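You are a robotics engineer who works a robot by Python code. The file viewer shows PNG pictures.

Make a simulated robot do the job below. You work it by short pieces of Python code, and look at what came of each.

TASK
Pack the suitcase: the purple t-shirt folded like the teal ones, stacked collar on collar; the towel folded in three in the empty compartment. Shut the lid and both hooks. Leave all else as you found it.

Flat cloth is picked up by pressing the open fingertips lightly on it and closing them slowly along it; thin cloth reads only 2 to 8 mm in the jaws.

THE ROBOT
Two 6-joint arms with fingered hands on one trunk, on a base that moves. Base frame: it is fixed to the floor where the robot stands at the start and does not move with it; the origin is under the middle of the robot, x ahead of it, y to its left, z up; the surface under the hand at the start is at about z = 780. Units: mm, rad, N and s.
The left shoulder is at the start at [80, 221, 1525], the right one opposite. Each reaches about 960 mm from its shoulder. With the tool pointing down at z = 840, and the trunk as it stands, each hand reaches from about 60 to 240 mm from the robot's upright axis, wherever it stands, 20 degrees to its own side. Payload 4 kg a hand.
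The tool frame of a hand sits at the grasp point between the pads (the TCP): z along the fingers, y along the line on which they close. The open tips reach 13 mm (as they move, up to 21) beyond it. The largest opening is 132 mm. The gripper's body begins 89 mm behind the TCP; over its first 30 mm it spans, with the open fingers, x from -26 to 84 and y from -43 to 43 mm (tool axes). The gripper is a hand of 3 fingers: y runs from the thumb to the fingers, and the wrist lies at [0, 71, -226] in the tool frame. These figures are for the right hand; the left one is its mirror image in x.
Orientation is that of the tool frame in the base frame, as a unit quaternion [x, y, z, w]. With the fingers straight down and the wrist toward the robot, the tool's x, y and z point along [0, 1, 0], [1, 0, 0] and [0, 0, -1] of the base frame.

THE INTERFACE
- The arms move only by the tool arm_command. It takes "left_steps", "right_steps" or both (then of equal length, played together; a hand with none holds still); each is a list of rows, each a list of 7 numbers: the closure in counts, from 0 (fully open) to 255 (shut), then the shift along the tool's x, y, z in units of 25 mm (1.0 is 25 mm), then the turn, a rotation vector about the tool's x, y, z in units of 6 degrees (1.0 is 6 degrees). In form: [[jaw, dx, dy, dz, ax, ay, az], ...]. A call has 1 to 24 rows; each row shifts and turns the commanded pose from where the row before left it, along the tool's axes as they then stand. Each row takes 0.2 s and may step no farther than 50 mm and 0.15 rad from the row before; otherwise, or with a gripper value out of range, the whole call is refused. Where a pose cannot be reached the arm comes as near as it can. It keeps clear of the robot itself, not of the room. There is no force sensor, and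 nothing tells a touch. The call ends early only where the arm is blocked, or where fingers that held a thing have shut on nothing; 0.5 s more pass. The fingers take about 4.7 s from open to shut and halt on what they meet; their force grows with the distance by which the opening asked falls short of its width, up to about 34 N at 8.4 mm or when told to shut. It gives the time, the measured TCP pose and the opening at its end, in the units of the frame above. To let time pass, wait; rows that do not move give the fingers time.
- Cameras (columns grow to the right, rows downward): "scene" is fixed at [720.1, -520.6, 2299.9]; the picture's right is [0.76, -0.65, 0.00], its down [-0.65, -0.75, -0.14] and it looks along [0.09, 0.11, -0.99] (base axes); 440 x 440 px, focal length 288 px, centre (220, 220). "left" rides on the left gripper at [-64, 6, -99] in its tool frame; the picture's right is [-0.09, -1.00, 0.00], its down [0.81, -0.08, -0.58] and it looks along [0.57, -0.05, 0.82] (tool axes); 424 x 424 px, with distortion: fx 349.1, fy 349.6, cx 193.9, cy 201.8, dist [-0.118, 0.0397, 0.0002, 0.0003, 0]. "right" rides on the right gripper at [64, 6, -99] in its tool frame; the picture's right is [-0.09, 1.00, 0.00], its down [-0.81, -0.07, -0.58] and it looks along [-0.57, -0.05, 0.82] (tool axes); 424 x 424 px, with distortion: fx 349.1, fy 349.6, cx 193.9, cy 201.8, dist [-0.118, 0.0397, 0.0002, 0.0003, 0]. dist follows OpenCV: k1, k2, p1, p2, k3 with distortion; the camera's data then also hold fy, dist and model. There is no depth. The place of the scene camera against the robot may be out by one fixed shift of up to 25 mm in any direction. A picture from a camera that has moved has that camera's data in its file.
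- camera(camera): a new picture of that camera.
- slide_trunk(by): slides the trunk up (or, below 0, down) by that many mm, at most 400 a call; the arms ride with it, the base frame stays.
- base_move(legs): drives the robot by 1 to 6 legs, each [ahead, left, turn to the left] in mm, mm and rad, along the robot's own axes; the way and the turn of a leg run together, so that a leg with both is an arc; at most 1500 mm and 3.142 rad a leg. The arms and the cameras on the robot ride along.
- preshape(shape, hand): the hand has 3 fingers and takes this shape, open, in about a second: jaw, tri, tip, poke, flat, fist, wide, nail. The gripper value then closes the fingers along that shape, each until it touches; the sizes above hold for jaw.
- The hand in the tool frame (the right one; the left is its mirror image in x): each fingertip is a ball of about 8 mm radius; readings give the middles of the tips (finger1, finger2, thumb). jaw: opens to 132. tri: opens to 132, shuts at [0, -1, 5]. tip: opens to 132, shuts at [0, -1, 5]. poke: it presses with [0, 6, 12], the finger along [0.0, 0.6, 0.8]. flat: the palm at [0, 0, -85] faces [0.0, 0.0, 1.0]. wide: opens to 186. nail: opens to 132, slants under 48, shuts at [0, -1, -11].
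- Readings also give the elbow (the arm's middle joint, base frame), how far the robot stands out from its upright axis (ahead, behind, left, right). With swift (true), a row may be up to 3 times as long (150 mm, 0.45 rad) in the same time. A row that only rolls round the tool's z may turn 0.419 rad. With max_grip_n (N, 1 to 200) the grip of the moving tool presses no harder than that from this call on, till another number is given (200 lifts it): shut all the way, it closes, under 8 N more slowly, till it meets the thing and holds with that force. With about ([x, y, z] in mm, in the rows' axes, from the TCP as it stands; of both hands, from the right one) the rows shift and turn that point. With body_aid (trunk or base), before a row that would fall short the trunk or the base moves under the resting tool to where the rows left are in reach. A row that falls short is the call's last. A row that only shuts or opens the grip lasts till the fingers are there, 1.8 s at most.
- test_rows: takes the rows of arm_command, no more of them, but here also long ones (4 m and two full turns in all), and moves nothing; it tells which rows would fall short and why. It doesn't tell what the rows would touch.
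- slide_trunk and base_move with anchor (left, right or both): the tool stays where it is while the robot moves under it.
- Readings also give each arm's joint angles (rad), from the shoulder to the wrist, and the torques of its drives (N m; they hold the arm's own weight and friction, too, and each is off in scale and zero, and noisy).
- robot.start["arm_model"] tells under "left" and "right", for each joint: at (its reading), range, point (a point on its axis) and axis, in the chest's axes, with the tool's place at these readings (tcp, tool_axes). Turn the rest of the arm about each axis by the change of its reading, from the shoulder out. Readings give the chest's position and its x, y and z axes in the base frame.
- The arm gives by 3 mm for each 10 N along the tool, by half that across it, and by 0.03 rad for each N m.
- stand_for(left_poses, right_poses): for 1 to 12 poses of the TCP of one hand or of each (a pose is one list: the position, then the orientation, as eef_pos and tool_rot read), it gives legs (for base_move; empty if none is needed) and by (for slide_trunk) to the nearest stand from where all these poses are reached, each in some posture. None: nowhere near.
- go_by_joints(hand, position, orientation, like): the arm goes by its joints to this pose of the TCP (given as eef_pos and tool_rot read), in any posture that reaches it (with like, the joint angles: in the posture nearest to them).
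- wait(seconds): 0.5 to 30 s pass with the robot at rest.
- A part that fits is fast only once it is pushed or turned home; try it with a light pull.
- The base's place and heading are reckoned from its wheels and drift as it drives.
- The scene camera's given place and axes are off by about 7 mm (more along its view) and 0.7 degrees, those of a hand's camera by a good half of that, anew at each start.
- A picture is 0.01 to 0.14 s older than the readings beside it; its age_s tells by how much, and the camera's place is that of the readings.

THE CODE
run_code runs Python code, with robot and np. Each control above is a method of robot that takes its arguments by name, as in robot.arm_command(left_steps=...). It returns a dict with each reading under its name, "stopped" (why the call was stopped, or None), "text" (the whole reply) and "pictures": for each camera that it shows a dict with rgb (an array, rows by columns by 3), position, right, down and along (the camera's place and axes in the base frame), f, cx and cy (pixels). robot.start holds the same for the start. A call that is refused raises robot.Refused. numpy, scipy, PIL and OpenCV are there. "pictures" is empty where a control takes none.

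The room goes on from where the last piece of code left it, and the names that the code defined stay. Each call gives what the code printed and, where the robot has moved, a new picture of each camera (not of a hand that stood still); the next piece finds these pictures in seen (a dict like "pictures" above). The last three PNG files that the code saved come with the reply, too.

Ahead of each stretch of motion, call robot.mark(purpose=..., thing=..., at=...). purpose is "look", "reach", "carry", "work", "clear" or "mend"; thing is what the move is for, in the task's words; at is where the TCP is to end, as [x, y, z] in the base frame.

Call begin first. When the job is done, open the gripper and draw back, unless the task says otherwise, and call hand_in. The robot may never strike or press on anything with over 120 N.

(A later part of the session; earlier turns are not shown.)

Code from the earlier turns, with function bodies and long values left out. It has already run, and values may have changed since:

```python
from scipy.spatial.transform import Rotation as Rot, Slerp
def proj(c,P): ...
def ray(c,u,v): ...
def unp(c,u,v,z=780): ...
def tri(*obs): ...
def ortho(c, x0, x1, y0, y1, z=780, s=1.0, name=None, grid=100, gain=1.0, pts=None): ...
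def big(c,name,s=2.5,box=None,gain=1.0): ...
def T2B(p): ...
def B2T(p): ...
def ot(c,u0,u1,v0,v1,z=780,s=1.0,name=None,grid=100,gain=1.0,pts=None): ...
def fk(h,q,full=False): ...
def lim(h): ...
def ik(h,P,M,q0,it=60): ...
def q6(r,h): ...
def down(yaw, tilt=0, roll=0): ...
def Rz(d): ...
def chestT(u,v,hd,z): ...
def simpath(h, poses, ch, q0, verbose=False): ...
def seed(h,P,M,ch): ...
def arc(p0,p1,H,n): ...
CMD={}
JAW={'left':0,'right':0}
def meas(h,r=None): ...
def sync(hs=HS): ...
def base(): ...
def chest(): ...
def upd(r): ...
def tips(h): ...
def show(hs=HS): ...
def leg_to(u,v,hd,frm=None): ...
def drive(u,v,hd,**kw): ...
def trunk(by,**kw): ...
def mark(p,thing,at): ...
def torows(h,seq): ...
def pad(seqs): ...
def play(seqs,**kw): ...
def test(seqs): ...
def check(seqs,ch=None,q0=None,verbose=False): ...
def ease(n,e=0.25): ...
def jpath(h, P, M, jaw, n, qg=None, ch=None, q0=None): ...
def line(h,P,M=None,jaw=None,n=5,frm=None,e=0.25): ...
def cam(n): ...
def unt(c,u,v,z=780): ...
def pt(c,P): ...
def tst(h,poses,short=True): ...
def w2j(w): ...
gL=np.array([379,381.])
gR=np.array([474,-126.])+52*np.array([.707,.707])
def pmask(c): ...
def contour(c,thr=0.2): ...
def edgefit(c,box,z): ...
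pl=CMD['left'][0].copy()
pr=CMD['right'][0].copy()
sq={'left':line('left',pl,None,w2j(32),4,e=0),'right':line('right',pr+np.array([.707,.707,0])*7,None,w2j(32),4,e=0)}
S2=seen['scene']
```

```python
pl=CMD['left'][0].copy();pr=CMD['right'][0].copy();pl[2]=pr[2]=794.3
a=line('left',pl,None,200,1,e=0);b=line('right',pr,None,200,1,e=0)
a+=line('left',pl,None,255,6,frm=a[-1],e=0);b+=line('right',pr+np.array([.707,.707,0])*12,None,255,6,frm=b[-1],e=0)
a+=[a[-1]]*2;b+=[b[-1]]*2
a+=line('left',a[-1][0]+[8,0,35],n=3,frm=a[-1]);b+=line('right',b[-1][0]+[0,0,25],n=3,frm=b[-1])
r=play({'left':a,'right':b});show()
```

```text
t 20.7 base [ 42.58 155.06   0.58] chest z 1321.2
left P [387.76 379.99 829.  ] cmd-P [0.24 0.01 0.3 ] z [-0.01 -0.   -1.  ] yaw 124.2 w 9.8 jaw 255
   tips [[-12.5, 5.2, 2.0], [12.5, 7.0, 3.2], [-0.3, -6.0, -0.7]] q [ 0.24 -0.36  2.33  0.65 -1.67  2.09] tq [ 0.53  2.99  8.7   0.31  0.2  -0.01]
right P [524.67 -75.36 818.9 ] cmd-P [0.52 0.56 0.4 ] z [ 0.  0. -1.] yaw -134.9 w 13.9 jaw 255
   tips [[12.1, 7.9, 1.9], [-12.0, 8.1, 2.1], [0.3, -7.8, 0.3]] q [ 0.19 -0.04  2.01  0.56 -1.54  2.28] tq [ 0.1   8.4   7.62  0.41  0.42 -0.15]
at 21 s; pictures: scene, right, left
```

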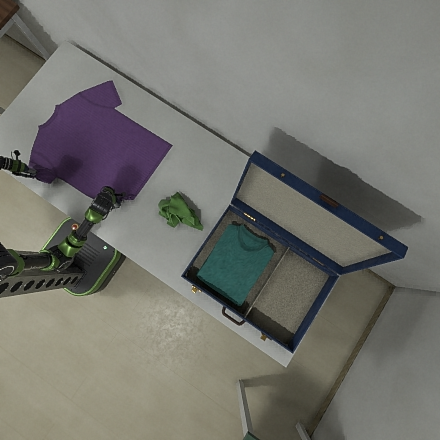

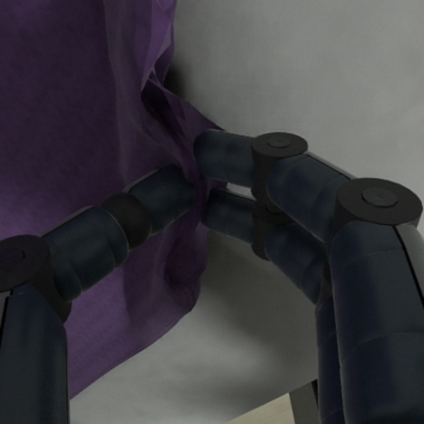

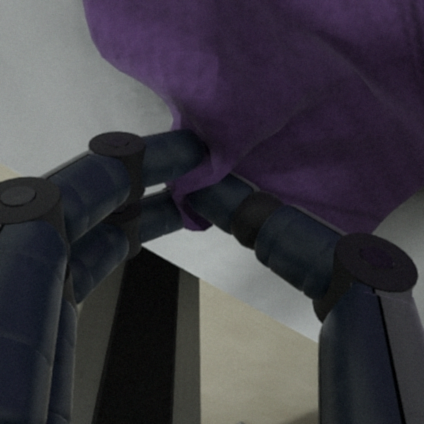

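```python
S3=seen['scene']
ot(S3,250,1150,-250,700,780,1.2,'o.png',gain=1.3)
big(seen['right'],'a.png',2,gain=2.2);big(seen['left'],'b.png',2,gain=2.2)
```

```text
at 21 s; pictures: o.png, a.png, b.png
```

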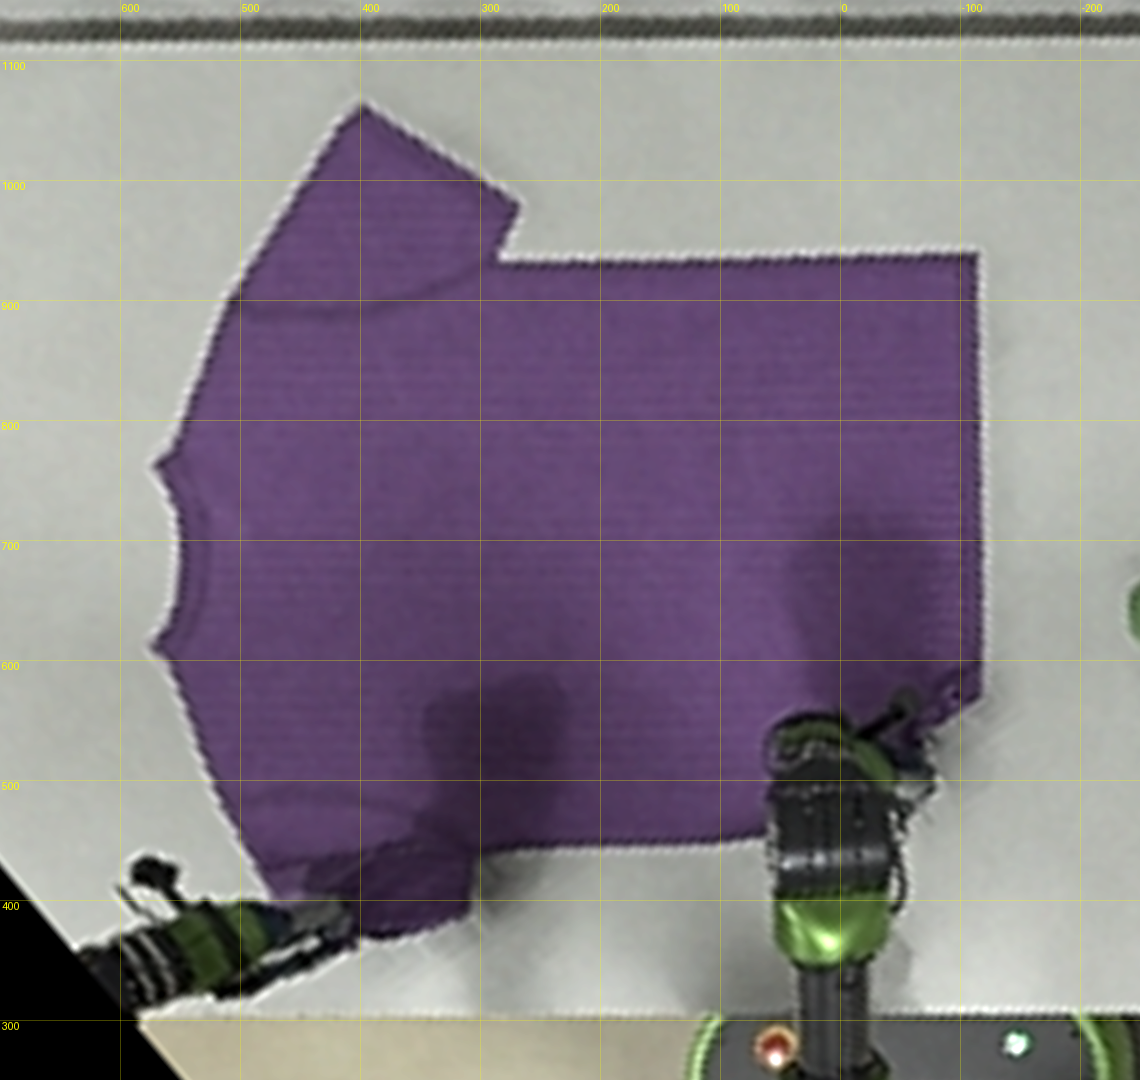

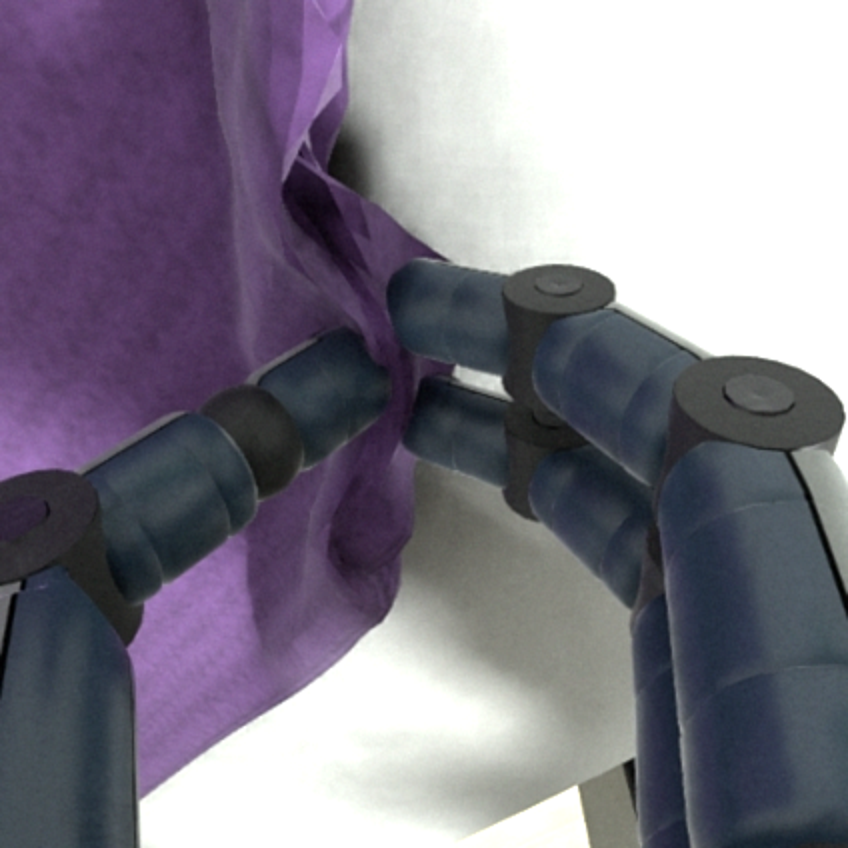

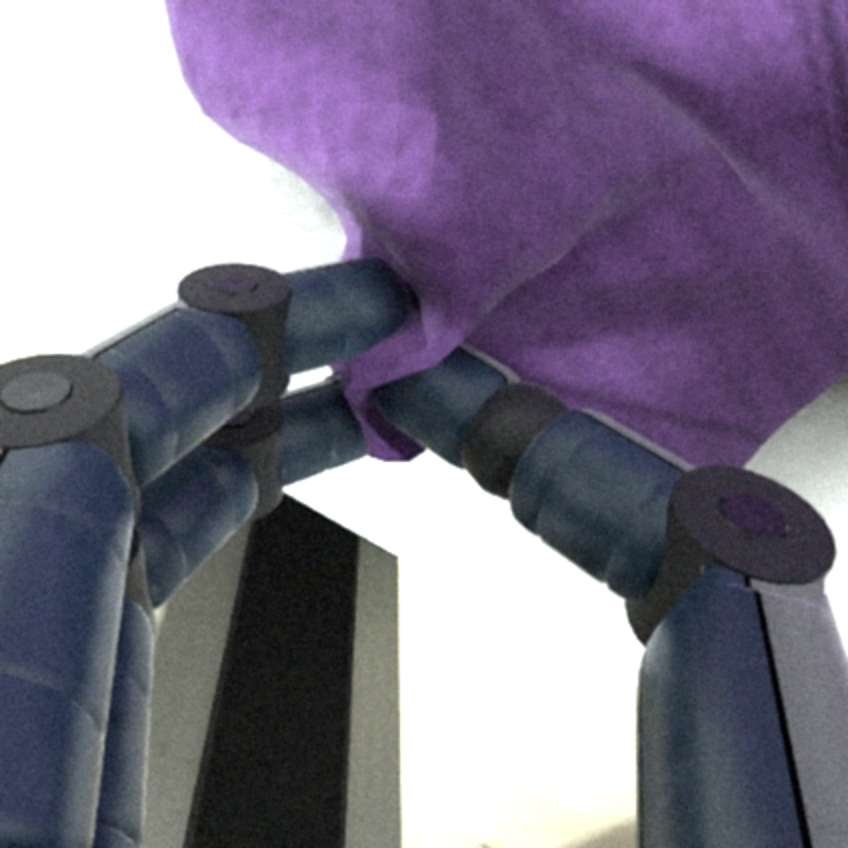

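```python
def arcseq(h,p1,H,n,M1=None,jaw=None,t0=0.0,frm=None):
    P0,M0,j0=frm if frm is not None else (*CMD[h],JAW[h]);M1=M0 if M1 is None else M1
    rv=Rot.from_matrix(M1@M0.T).as_rotvec();p1=np.array(p1,float);out=[]
    for s in ease(n,0.2):
        t=t0+(np.pi-t0)*s;f=(np.cos(t0)-np.cos(t))/(np.cos(t0)+1)
        p=P0+(p1-P0)*f;p[2]=P0[2]+(p1[2]-P0[2])*s+H*(np.sin(t)-np.sin(t0)*(1-s))
        out.append((p,Rot.from_rotvec(rv*s).as_matrix()@M0,j0 if jaw is None else jaw))
    return out
sq={'left':arcseq('left',(745,370,815),135,20,down(130),t0=0.35),'right':arcseq('right',(620,-90,808),55,20,t0=0.35)}
check(sq)
print(np.array([[*a[0],*b[0],np.linalg.norm(a[0]-b[0])] for a,b in zip(sq['left'],sq['right'])]).round())
t=robot.test_rows(**{h+'_steps':torows(h,s) for h,s in sq.items()})['text'];print(t)
if 'every row' in t:
    mark('work','purple t-shirt',(745,370,815))
    play(sq);show()
    ot(cam('scene'),250,1150,-250,700,780,1.2,'o.png',gain=1.3)
```

```text
left n 20 err 0.1 margin 0.15 elbow z 945 maxdq 0.11 step 31 mm 0.006 rad qend [ 0.07  0.58  1.13  0.57 -1.31  2.15]
right n 20 err 0.1 margin 0.39 elbow z 945 maxdq 0.03 step 9 mm 0.000 rad qend [ 0.18  0.21  1.67  0.55 -1.46  2.25]
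[[391. 380. 836. 526. -75. 822. 475.]
 [398. 380. 847. 528. -75. 826. 474.]
 [409. 379. 862. 531. -76. 832. 472.]
 [426. 379. 879. 535. -76. 839. 470.]
 [449. 378. 896. 541. -77. 846. 468.]
 [474. 378. 911. 548. -78. 851. 466.]
 [502. 377. 921. 556. -80. 855. 464.]
 [532. 376. 929. 563. -81. 858. 463.]
 [563. 375. 932. 572. -82. 859. 463.]
 [593. 374. 932. 580. -84. 858. 464.]
 [623. 373. 928. 587. -85. 857. 465.]
 [650. 373. 921. 595. -86. 853. 467.]
 [676. 372. 910. 602. -87. 849. 469.]
 [698. 371. 897. 608. -88. 843. 471.]
 [716. 371. 881. 612. -89. 836. 473.]
 [731. 370. 863. 616. -89. 828. 475.]
 [739. 370. 845. 618. -90. 821. 476.]
 [743. 370. 831. 620. -90. 815. 477.]
 [745. 370. 821. 620. -90. 811. 477.]
 [745. 370. 815. 620. -90. 808. 477.]]
every row is in reach
left fingertips at the last pose, as now bent (base frame): [[627.0, 564.0, 812.0], [612.0, 545.0, 811.0], [629.0, 547.0, 815.0]]
right fingertips at the last pose, as now bent (base frame): [[628.0, 60.0, 805.0], [607.0, 72.0, 805.0], [626.0, 80.0, 807.0]]
t 25.5 base [ 42.58 155.06   0.58] chest z 1321.2
left P [745.57 370.77 813.1 ] cmd-P [-0.57 -0.77  1.9 ] z [-0. -0. -1.] yaw 129.8 w 9.7 jaw 255
   tips [[-12.5, 5.2, 2.0], [12.5, 7.0, 3.2], [-0.3, -6.0, -0.7]] q [ 0.07  0.57  1.16  0.58 -1.32  2.16] tq [ 0.66 22.5   8.95  0.34  0.5  -0.07]
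right P [618.88 -90.46 807.1 ] cmd-P [1.12 0.46 0.9 ] z [ 0.  0. -1.] yaw -134.9 w 13.9 jaw 255
   tips [[12.1, 7.9, 1.9], [-12.0, 8.1, 2.1], [0.3, -7.8, 0.3]] q [ 0.19  0.2   1.7   0.56 -1.46  2.24] tq [-0.99 10.99  7.12  0.25  0.51 -0.22]
at 26 s; pictures: scene, right, left, o.png
```

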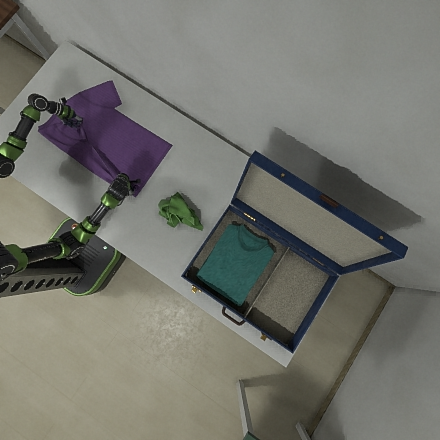

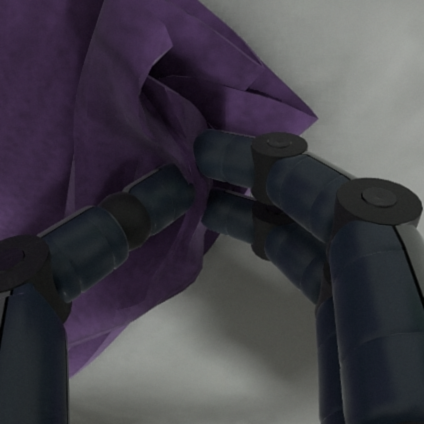

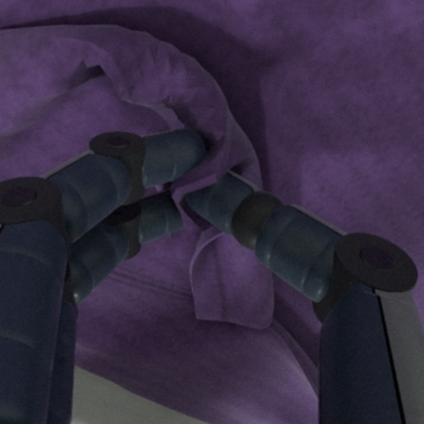

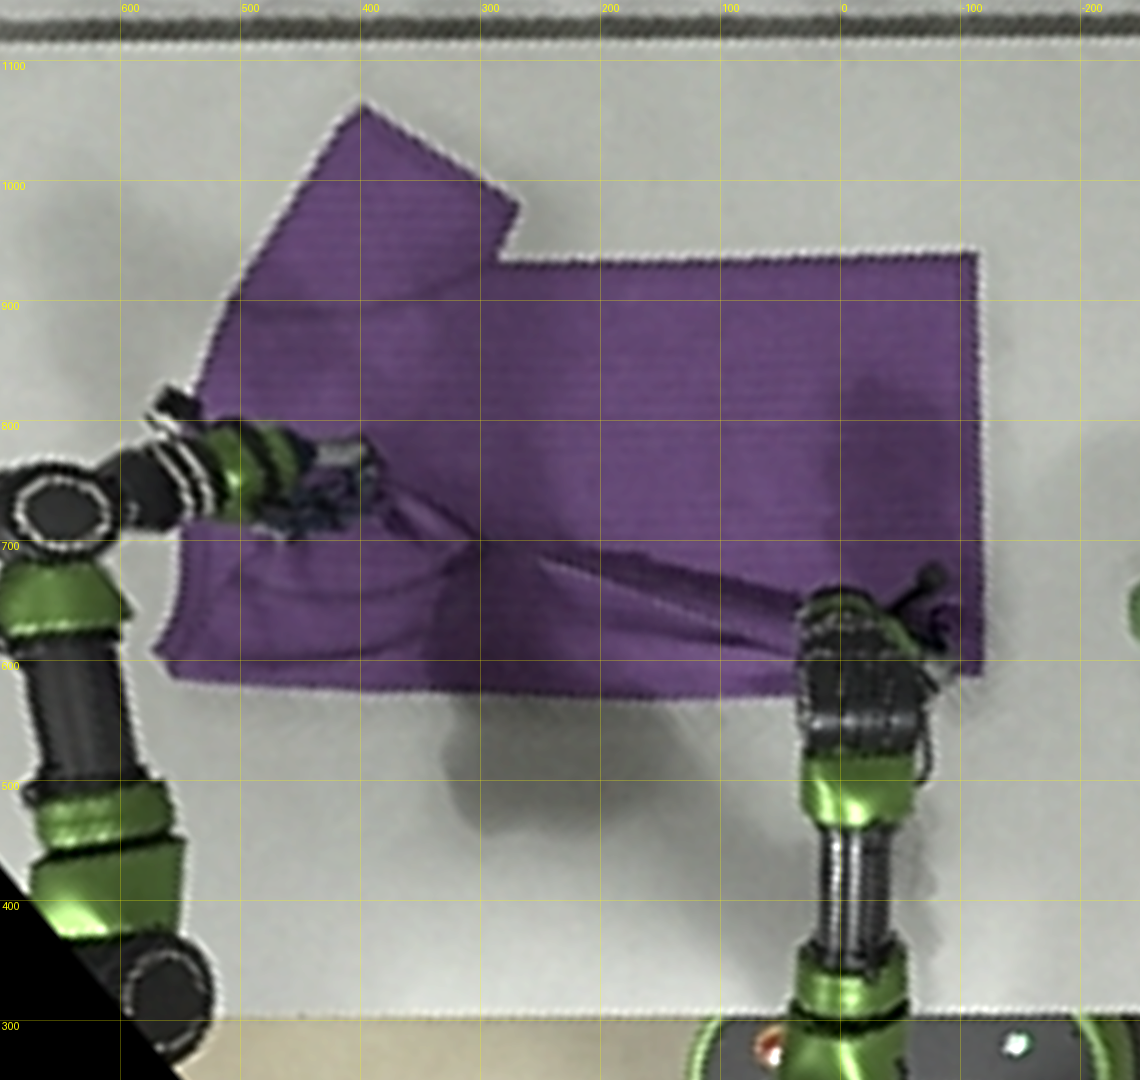

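```python
def poly(h,wps,ns,frm=None):
    # wps: list of (P, M or None, jaw or None)
    out=[];f=frm
    for (P,M,j),n in zip(wps,ns):
        s=line(h,P,M,j,n,frm=f,e=0.2 if n>2 else 0);out+=s;f=s[-1]
    return out
ns=[9,4,10]
sq={'left':poly('left',[((598,372,988),down(150),None),((552,372,962),None,None),((726,372,803),down(130),None)],ns),
    'right':poly('right',[((594,-80,860),None,None),((556,-80,832),None,None),((602,-86,802),None,None)],ns)}
check(sq)
t=robot.test_rows(**{h+'_steps':torows(h,s) for h,s in sq.items()})['text'];print(t)
if 'every row' in t:
    mark('mend','purple t-shirt',(552,372,962))
    play({h:s[:13] for h,s in sq.items()});show()
    ot(cam('scene'),250,1150,-250,700,780,1.2,'o.png',gain=1.3)
```

```text
left n 23 err 0.2 margin 0.21 elbow z 962 maxdq 0.14 step 30 mm 0.046 rad qend [ 0.08  0.52  1.21  0.58 -1.32  2.15]
right n 23 err 0.1 margin 0.41 elbow z 949 maxdq 0.04 step 14 mm 0.000 rad qend [ 0.18  0.16  1.73  0.55 -1.46  2.25]
every row is in reach
left fingertips at the last pose, as now bent (base frame): [[608.0, 561.0, 800.0], [593.0, 542.0, 799.0], [610.0, 544.0, 803.0]]
right fingertips at the last pose, as now bent (base frame): [[610.0, 59.0, 799.0], [589.0, 71.0, 799.0], [608.0, 79.0, 801.0]]
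t 28.6 base [ 42.58 155.06   0.58] chest z 1321.2
left P [552.44 372.51 960.6 ] cmd-P [-0.44 -0.51  1.4 ] z [-0. -0. -1.] yaw 150.2 w 9.6 jaw 255
   tips [[-12.5, 5.2, 2.0], [12.5, 7.0, 3.2], [-0.3, -6.0, -0.7]] q [ 0.07  0.2   2.2   0.38 -1.78  2.75] tq [ 0.03 14.12  7.26  0.09  0.46 -0.05]
right P [555.1  -80.41 831.4 ] cmd-P [0.9  0.41 0.6 ] z [ 0.  0. -1.] yaw -134.9 w 13.9 jaw 255
   tips [[12.1, 7.9, 1.9], [-12.0, 8.1, 2.1], [0.3, -7.8, 0.3]] q [ 0.19  0.05  1.95  0.56 -1.56  2.29] tq [-0.89  9.46  7.24  0.27  0.48 -0.1 ]
at 29 s; pictures: scene, right, left, o.png
```

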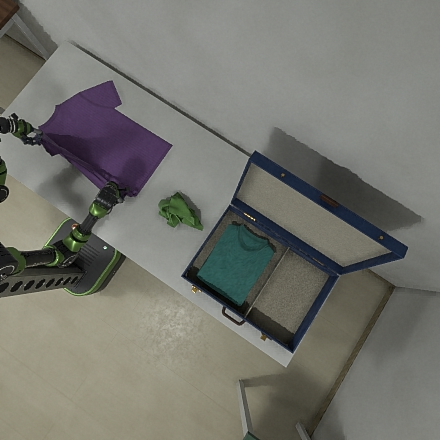

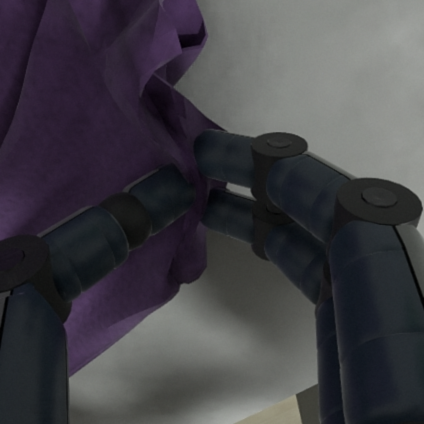

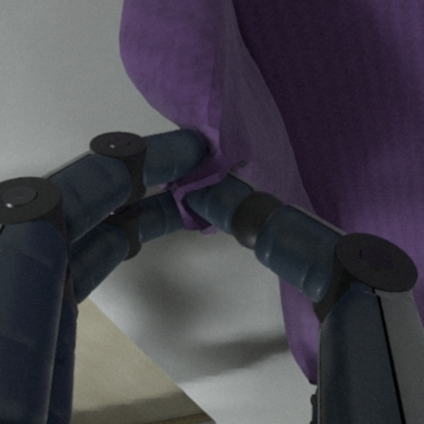

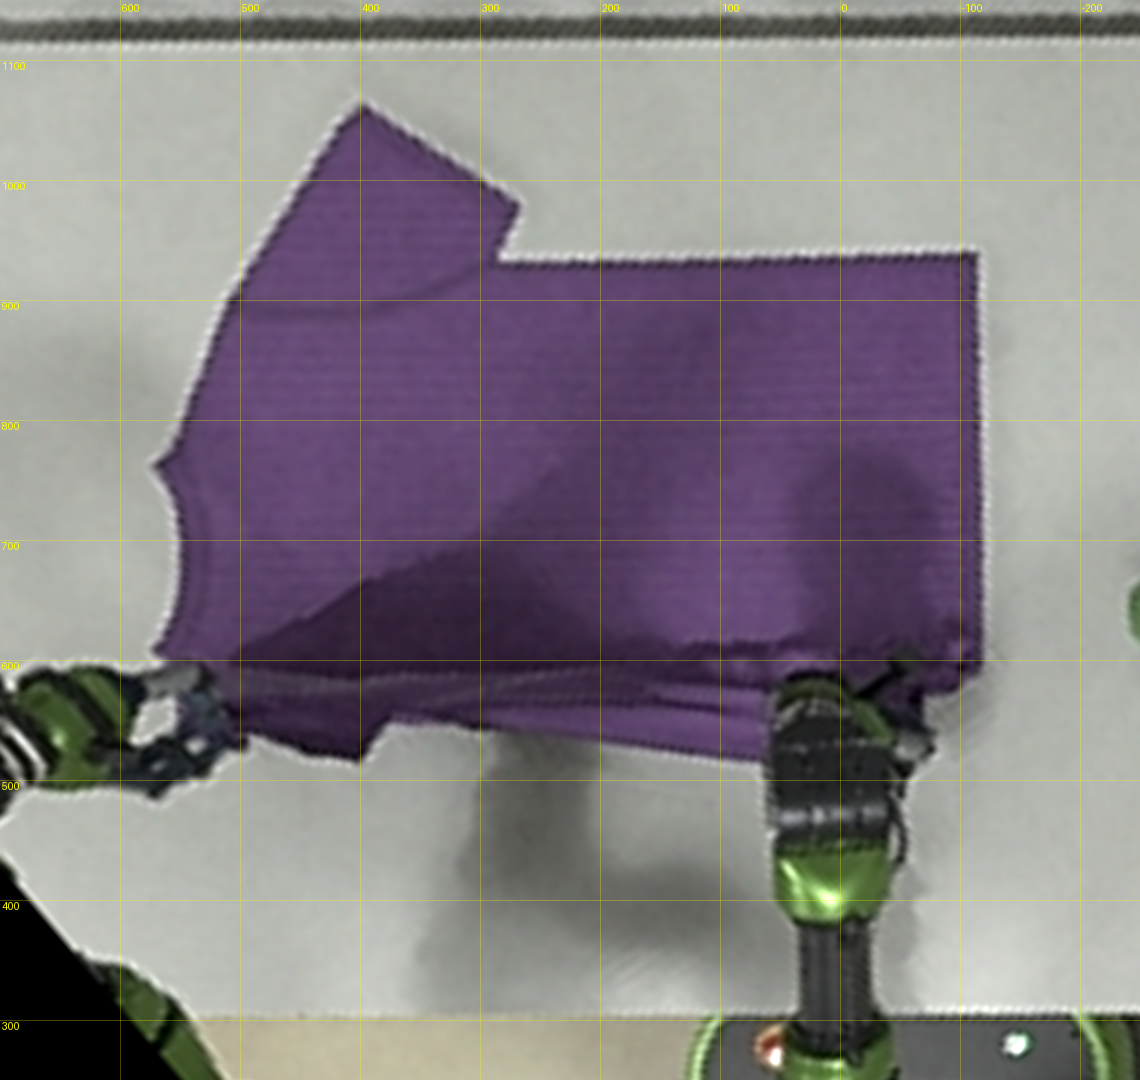

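```python
sq={'left':poly('left',[((392,374,815),down(124),None)],[11]),
    'right':poly('right',[((487,-96,803),None,None)],[11])}
sq['right']+=line('right',(487,-96,803),None,w2j(40),5,frm=sq['right'][-1],e=0)
sq['right']+=line('right',(478,-105,845),down(-95),w2j(40),7,frm=sq['right'][-1])
check(sq)
sq,n=pad(sq)
t=robot.test_rows(**{h+'_steps':torows(h,s) for h,s in sq.items()})['text'];print(t)
if 'every row' in t:
    mark('mend','purple t-shirt',(478,-105,845))
    play(sq);show()
    ot(cam('scene'),250,1150,-250,700,780,1.2,'o.png',gain=1.3)
```

```text
left n 11 err 0.2 margin 0.24 elbow z 945 maxdq 0.09 step 23 mm 0.049 rad qend [ 0.22 -0.36  2.28  0.65 -1.62  2.07]
right n 23 err 19.4 margin 0.00 elbow z 944 maxdq 0.10 step 8 mm 0.124 rad qend [ 0.32  0.02  2.03  0.79 -2.01  1.74]
right hand would fall short: row 23 (row 23: joint 5 at its end (1 is at the shoulder); short by 4.0 mm and 0.052 rad; the last pose is in reach with the trunk moved by 50.0 mm; with body_aid the robot looks for a place from which the rows are in reach)
left fingertips at the last pose, as now bent (base frame): [[286.0, 475.0, 812.0], [269.0, 458.0, 811.0], [287.0, 459.0, 815.0]]
right fingertips at the last pose, as now bent (base frame): [[502.0, 16.0, 843.0], [478.0, 12.0, 843.0], [488.0, 29.0, 845.0]]
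at 29 s; pictures: scene
```

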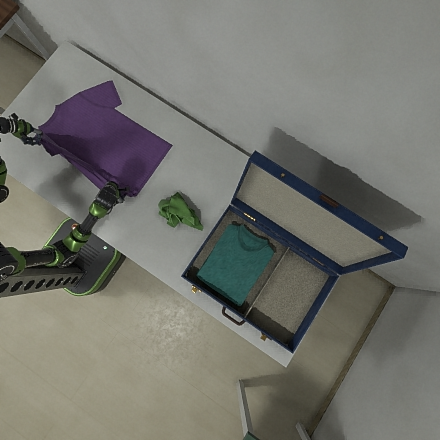

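```python
sq={'left':poly('left',[((392,374,815),down(124),None)],[11]),
    'right':poly('right',[((487,-96,803),None,None)],[11])}
sq['right']+=line('right',(487,-96,803),None,w2j(40),5,frm=sq['right'][-1],e=0)
sq['right']+=line('right',(478,-105,840),down(-108),w2j(40),6,frm=sq['right'][-1])
check(sq)
def go(sq,purpose,thing,h0=None,**kw):
    sq,n=pad(sq)
    t=robot.test_rows(**{h+'_steps':torows(h,s[:24]) for h,s in sq.items()})['text']
    if 'every row' not in t: print(t[:600]);return None
    mark(purpose,thing,sq[h0 or list(sq)[0]][-1][0])
    r=play(sq,**kw);show(list(sq));return r
if go(sq,'mend','purple t-shirt','right'):
    ot(cam('scene'),250,1150,-250,700,780,1.2,'o.png',gain=1.3)
    ot(cam('right'),380,620,-200,40,782,3,'a.png',grid=20,gain=1.5,pts=tips('right'))
```

```text
left n 11 err 0.2 margin 0.24 elbow z 945 maxdq 0.09 step 23 mm 0.049 rad qend [ 0.22 -0.36  2.28  0.65 -1.62  2.07]
right n 22 err 0.1 margin 0.08 elbow z 944 maxdq 0.08 step 8 mm 0.096 rad qend [ 0.33 -0.03  2.07  0.75 -1.93  1.88]
t 35.1 base [ 42.58 155.06   0.58] chest z 1321.2
left P [392.39 374.09 814.3 ] cmd-P [-0.39 -0.09  0.7 ] z [-0. -0. -1.] yaw 124.2 w 9.5 jaw 255
   tips [[-12.5, 5.2, 2.0], [12.5, 7.0, 3.2], [-0.3, -6.0, -0.7]] q [ 0.21 -0.36  2.29  0.64 -1.62  2.08] tq [ 0.58  2.28  8.41  0.4   0.33 -0.09]
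right P [ 478.17 -105.56  839.5 ] cmd-P [-0.17  0.56  0.5 ] z [ 0. -0. -1.] yaw -108.0 w 39.4 jaw 178
   tips [[12.2, 27.4, 4.5], [-11.2, 27.9, 4.8], [0.1, -28.8, 3.6]] q [ 0.33 -0.04  2.08  0.75 -1.93  1.87] tq [ 0.02  7.12  6.86  0.47  0.3  -0.23]
at 35 s; pictures: scene, right, left, o.png, a.png
```

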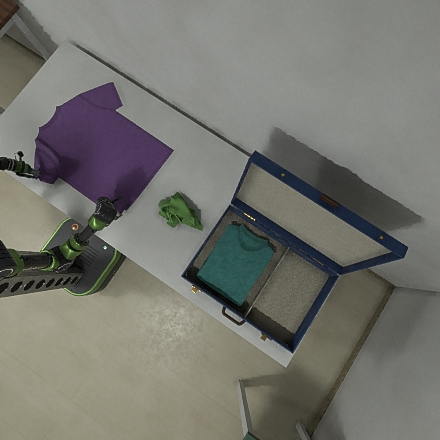

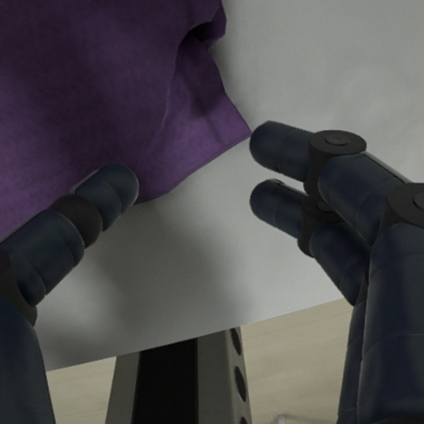

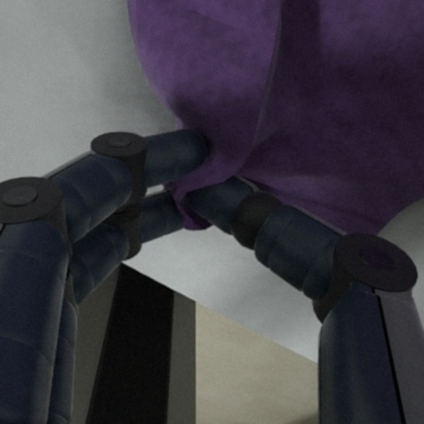

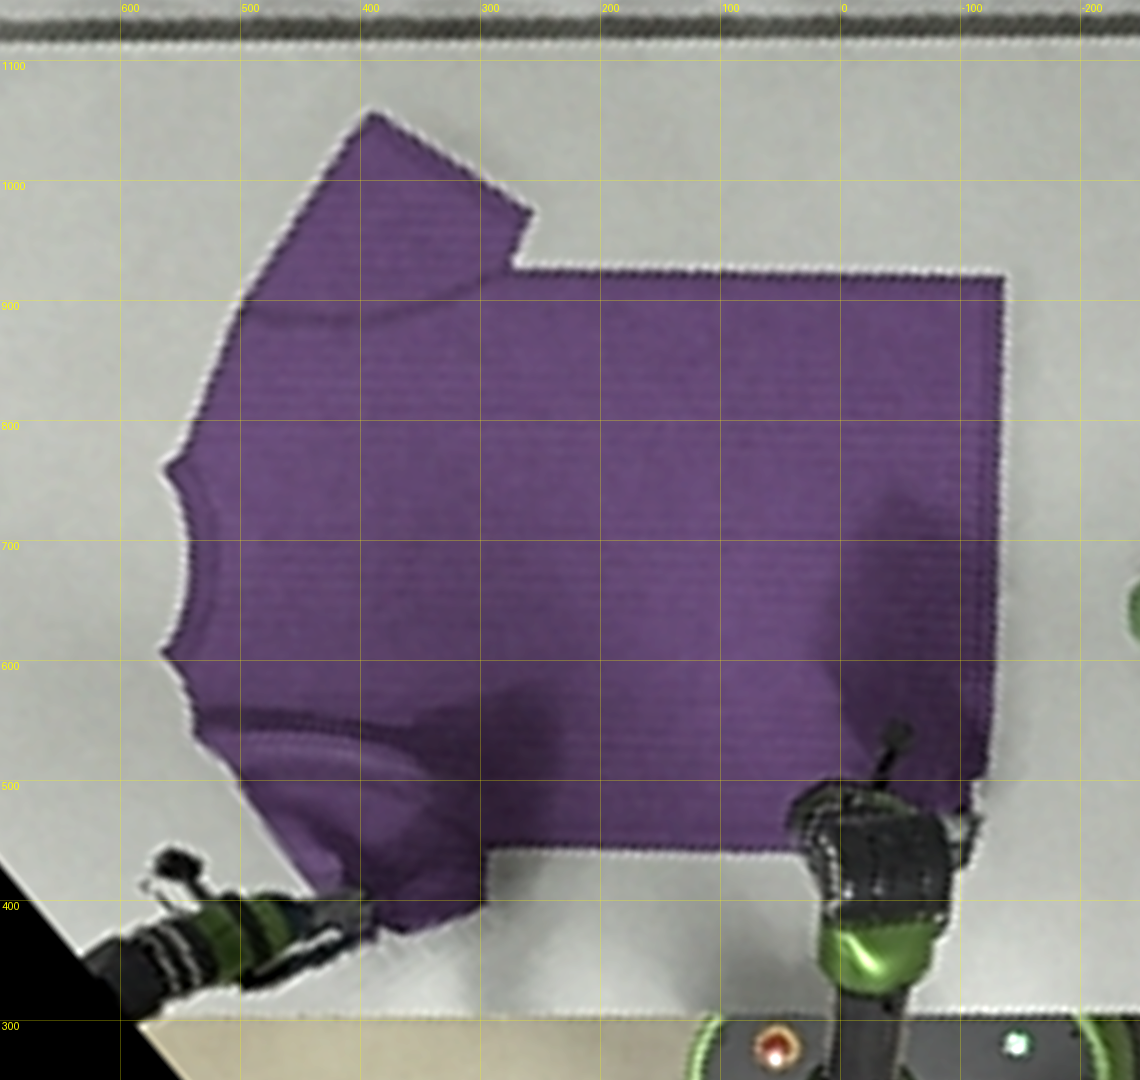

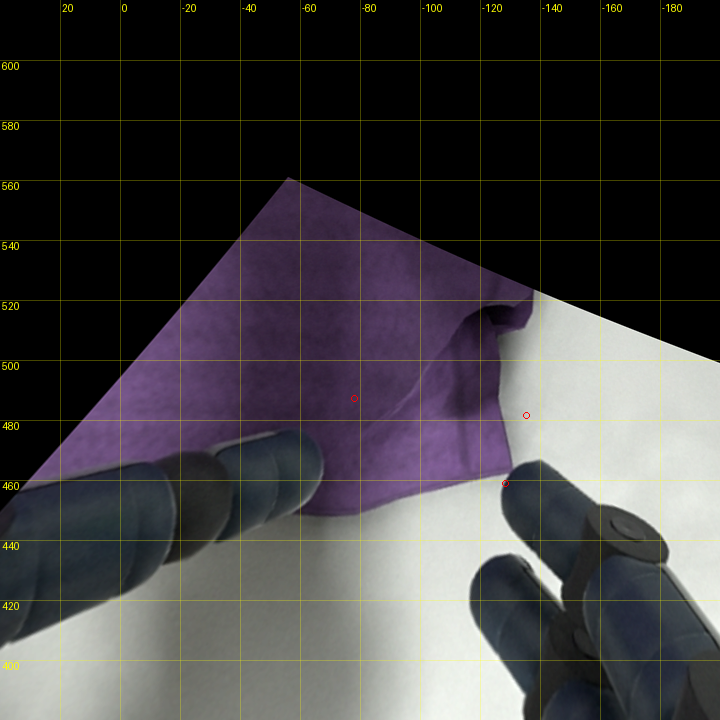

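```python
def pinch(h,P,M,w0,keep=0.0,zc=794.0,nd=5,frm=None):
    # descend, then close; keep=+1: thumb stays, -1: fingers stay, 0: symmetric
    P=np.array([P[0],P[1],zc],float)
    s=line(h,P,M,w2j(w0),nd,frm=frm);s+=[s[-1]]
    n=int(np.ceil(w0/5.0))
    s+=line(h,P-M[:,1]*keep*w0/2*0.9,None,255,n,frm=s[-1],e=0);s+=[s[-1]]*2
    return s
s=pinch('right',(467,-97),down(-98),37,keep=1)
s+=line('right',s[-1][0]+[12,0,14],down(-104),n=3,frm=s[-1])
check({'right':s})
if go({'right':s},'mend','purple t-shirt'):
    ot(cam('scene'),250,1150,-250,700,780,1.2,'o.png',gain=1.3)
    big(cam('right'),'a.png',2,gain=2)
```

```text
right n 19 err 0.2 margin 0.08 elbow z 944 maxdq 0.05 step 12 mm 0.043 rad qend [ 0.25 -0.05  1.99  0.73 -1.85  1.81]
t 39.3 base [ 42.58 155.06   0.58] chest z 1321.2
right P [481.06 -81.28 807.2 ] cmd-P [0.26 0.76 0.8 ] z [-0.01 -0.   -1.  ] yaw -104.0 w 10.8 jaw 255
   tips [[12.2, 7.9, 3.2], [-12.1, 8.1, 3.3], [0.3, -5.4, -1.6]] q [ 0.26 -0.06  2.    0.73 -1.86  1.81] tq [-0.28  7.82  7.09  0.38  0.39 -0.04]
at 39 s; pictures: scene, right, o.png, a.png
```

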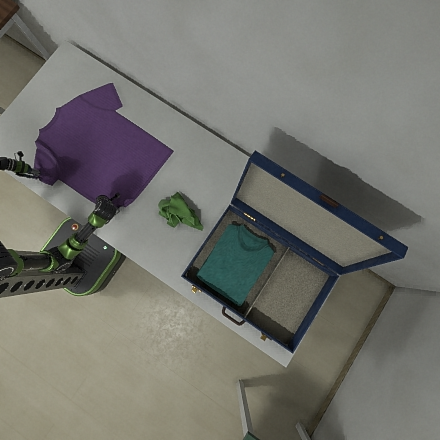

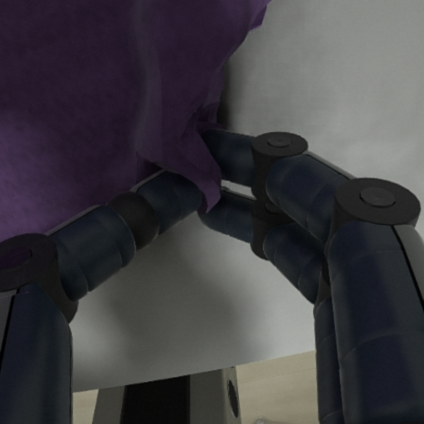

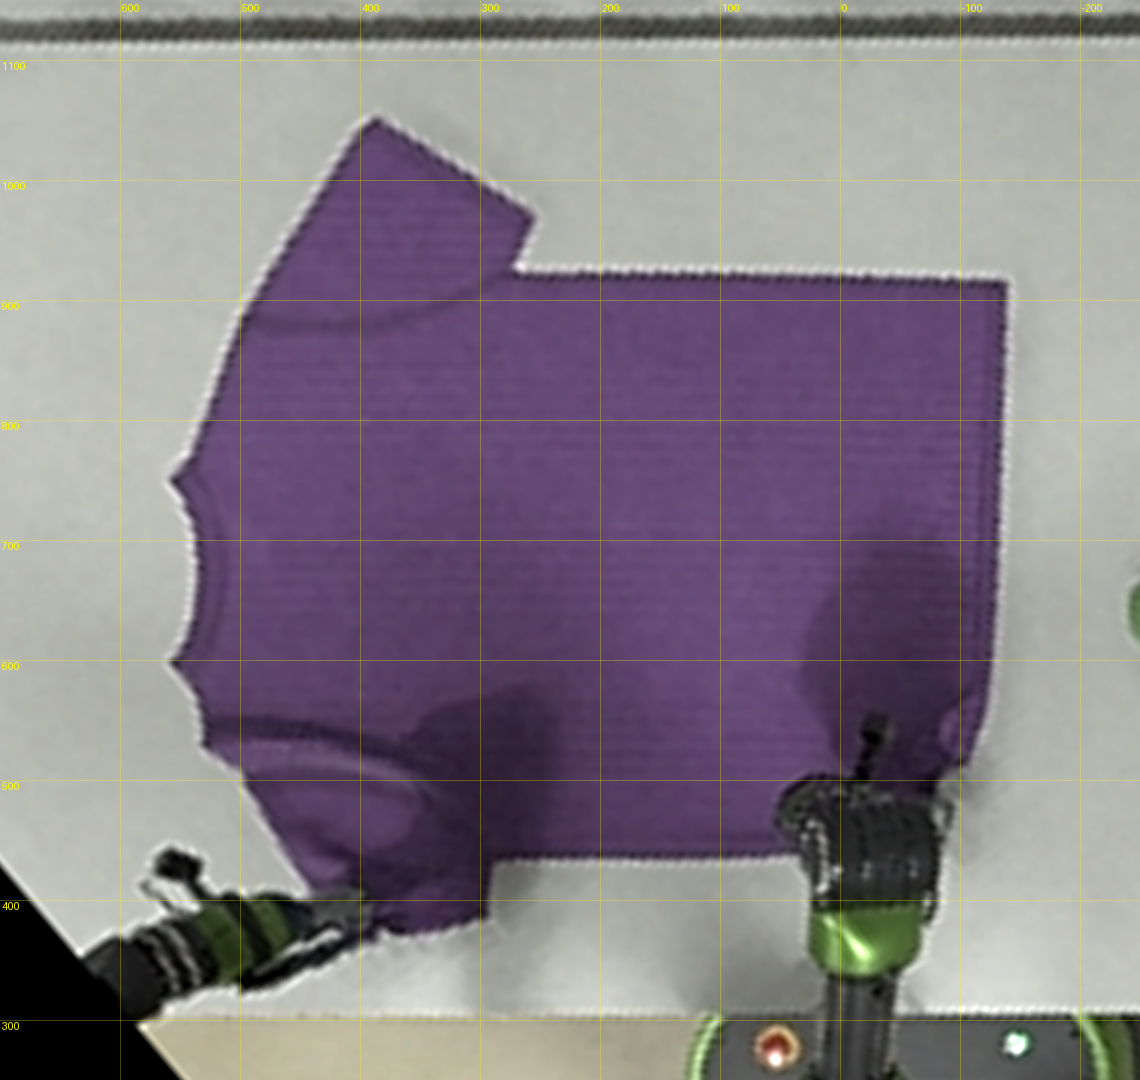

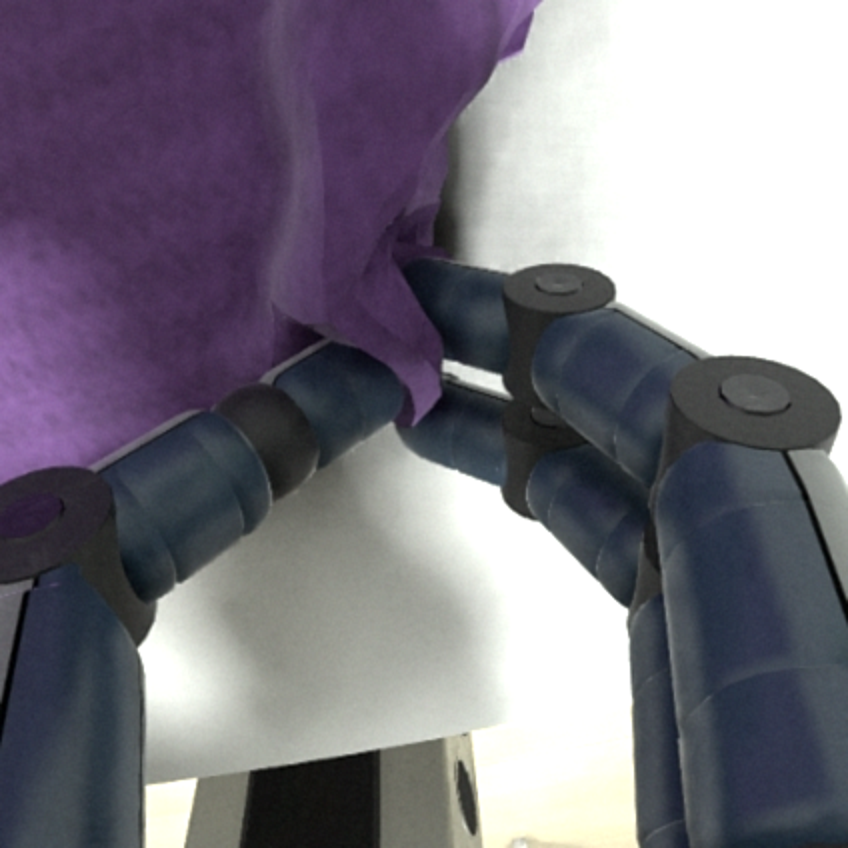

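```python
ns=[10,11]
sq={'left':poly('left',[((540,362,968),down(140),None),((712,362,804),down(124),None)],ns),
    'right':poly('right',[((540,-90,878),down(-118),None),((620,-98,803),down(-104),None)],ns)}
check(sq)
if go(sq,'work','purple t-shirt'):
    ot(cam('scene'),250,1150,-250,700,780,1.2,'o.png',gain=1.3)
```

```text
left n 21 err 0.2 margin 0.16 elbow z 945 maxdq 0.12 step 26 mm 0.033 rad qend [ 0.07  0.49  1.24  0.61 -1.38  2.08]
right n 21 err 0.2 margin 0.15 elbow z 945 maxdq 0.06 step 12 mm 0.029 rad qend [ 0.22  0.31  1.52  0.71 -1.75  1.77]
t 44.6 base [ 42.58 155.06   0.58] chest z 1321.2
left P [712.05 362.36 802.  ] cmd-P [-0.05 -0.36  2.  ] z [ 0.  0. -1.] yaw 124.1 w 9.5 jaw 255
   tips [[-12.5, 5.2, 2.0], [12.5, 7.0, 3.2], [-0.1, -4.5, -1.3]] q [ 0.07  0.48  1.27  0.6  -1.39  2.09] tq [ 0.98 21.77  8.76  0.32  0.46 -0.12]
right P [619.15 -98.71 802.9 ] cmd-P [0.85 0.71 0.1 ] z [ 0.  0. -1.] yaw -104.1 w 10.6 jaw 255
   tips [[12.2, 7.9, 3.2], [-12.1, 8.1, 3.3], [0.3, -5.4, -1.6]] q [ 0.23  0.29  1.55  0.72 -1.76  1.77] tq [-0.74 13.77  6.26  0.38  0.38 -0.16]
at 45 s; pictures: scene, right, left, o.png
```

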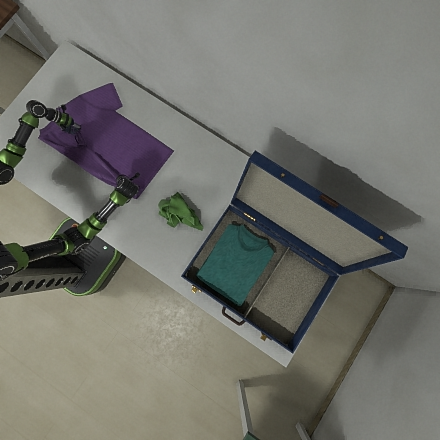

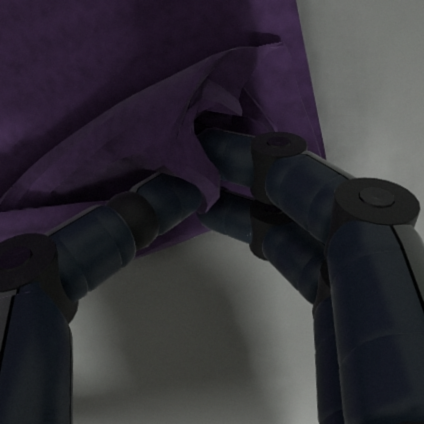

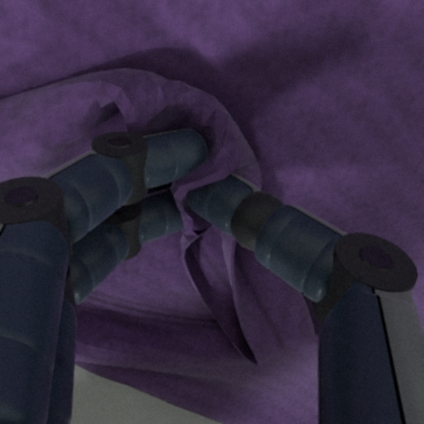

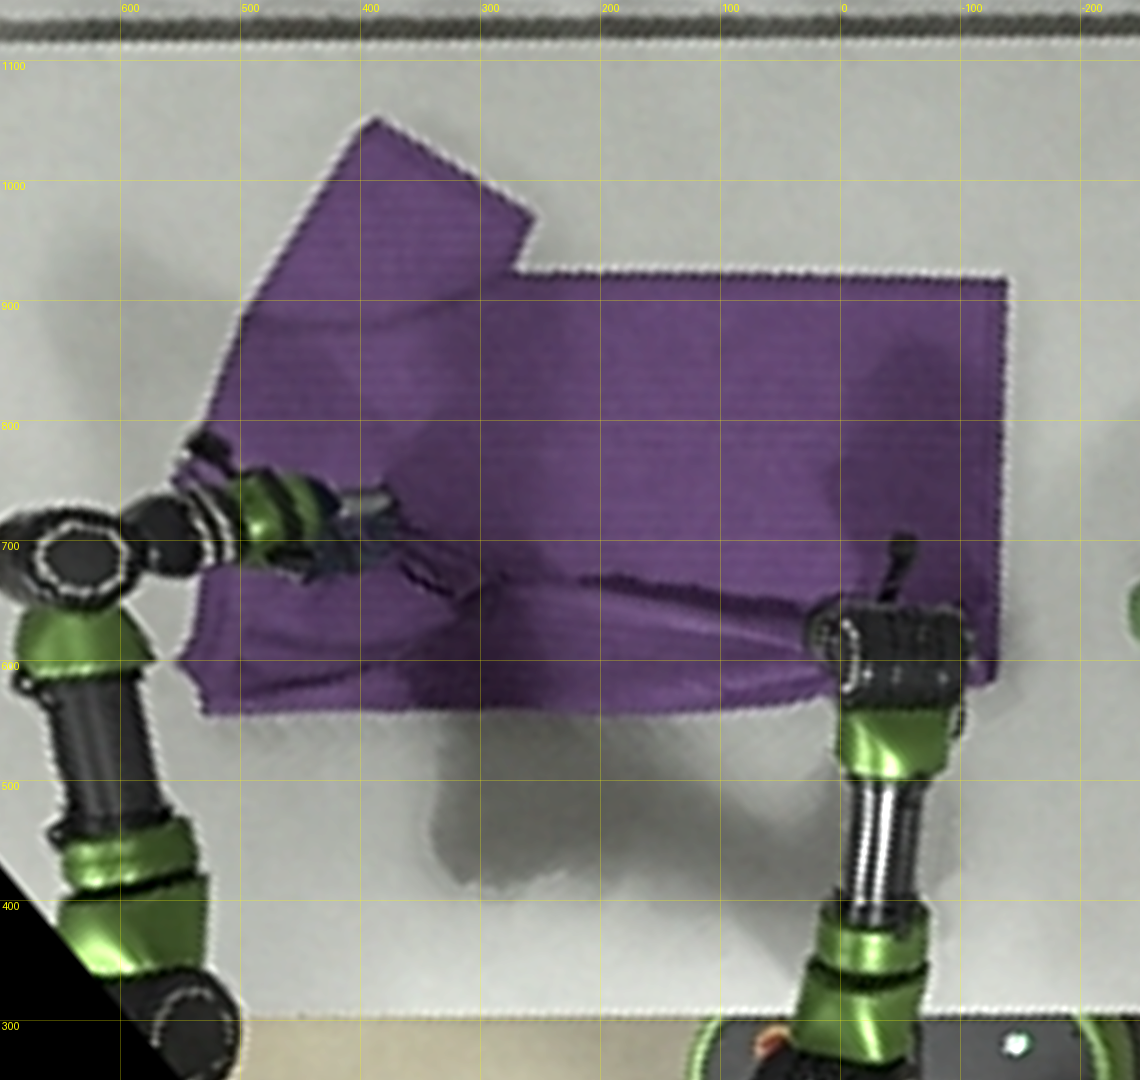

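```python
Rr=cam('right');Ll=cam('left')
big(Rr,'a.png',2.5,gain=2.8);big(Ll,'b.png',2.5,gain=2.2)
ot(Rr,520,740,-200,40,784,4,'c.png',grid=20,gain=2.5,pts=tips('right'))
```

```text
at 45 s; pictures: a.png, b.png, c.png
```

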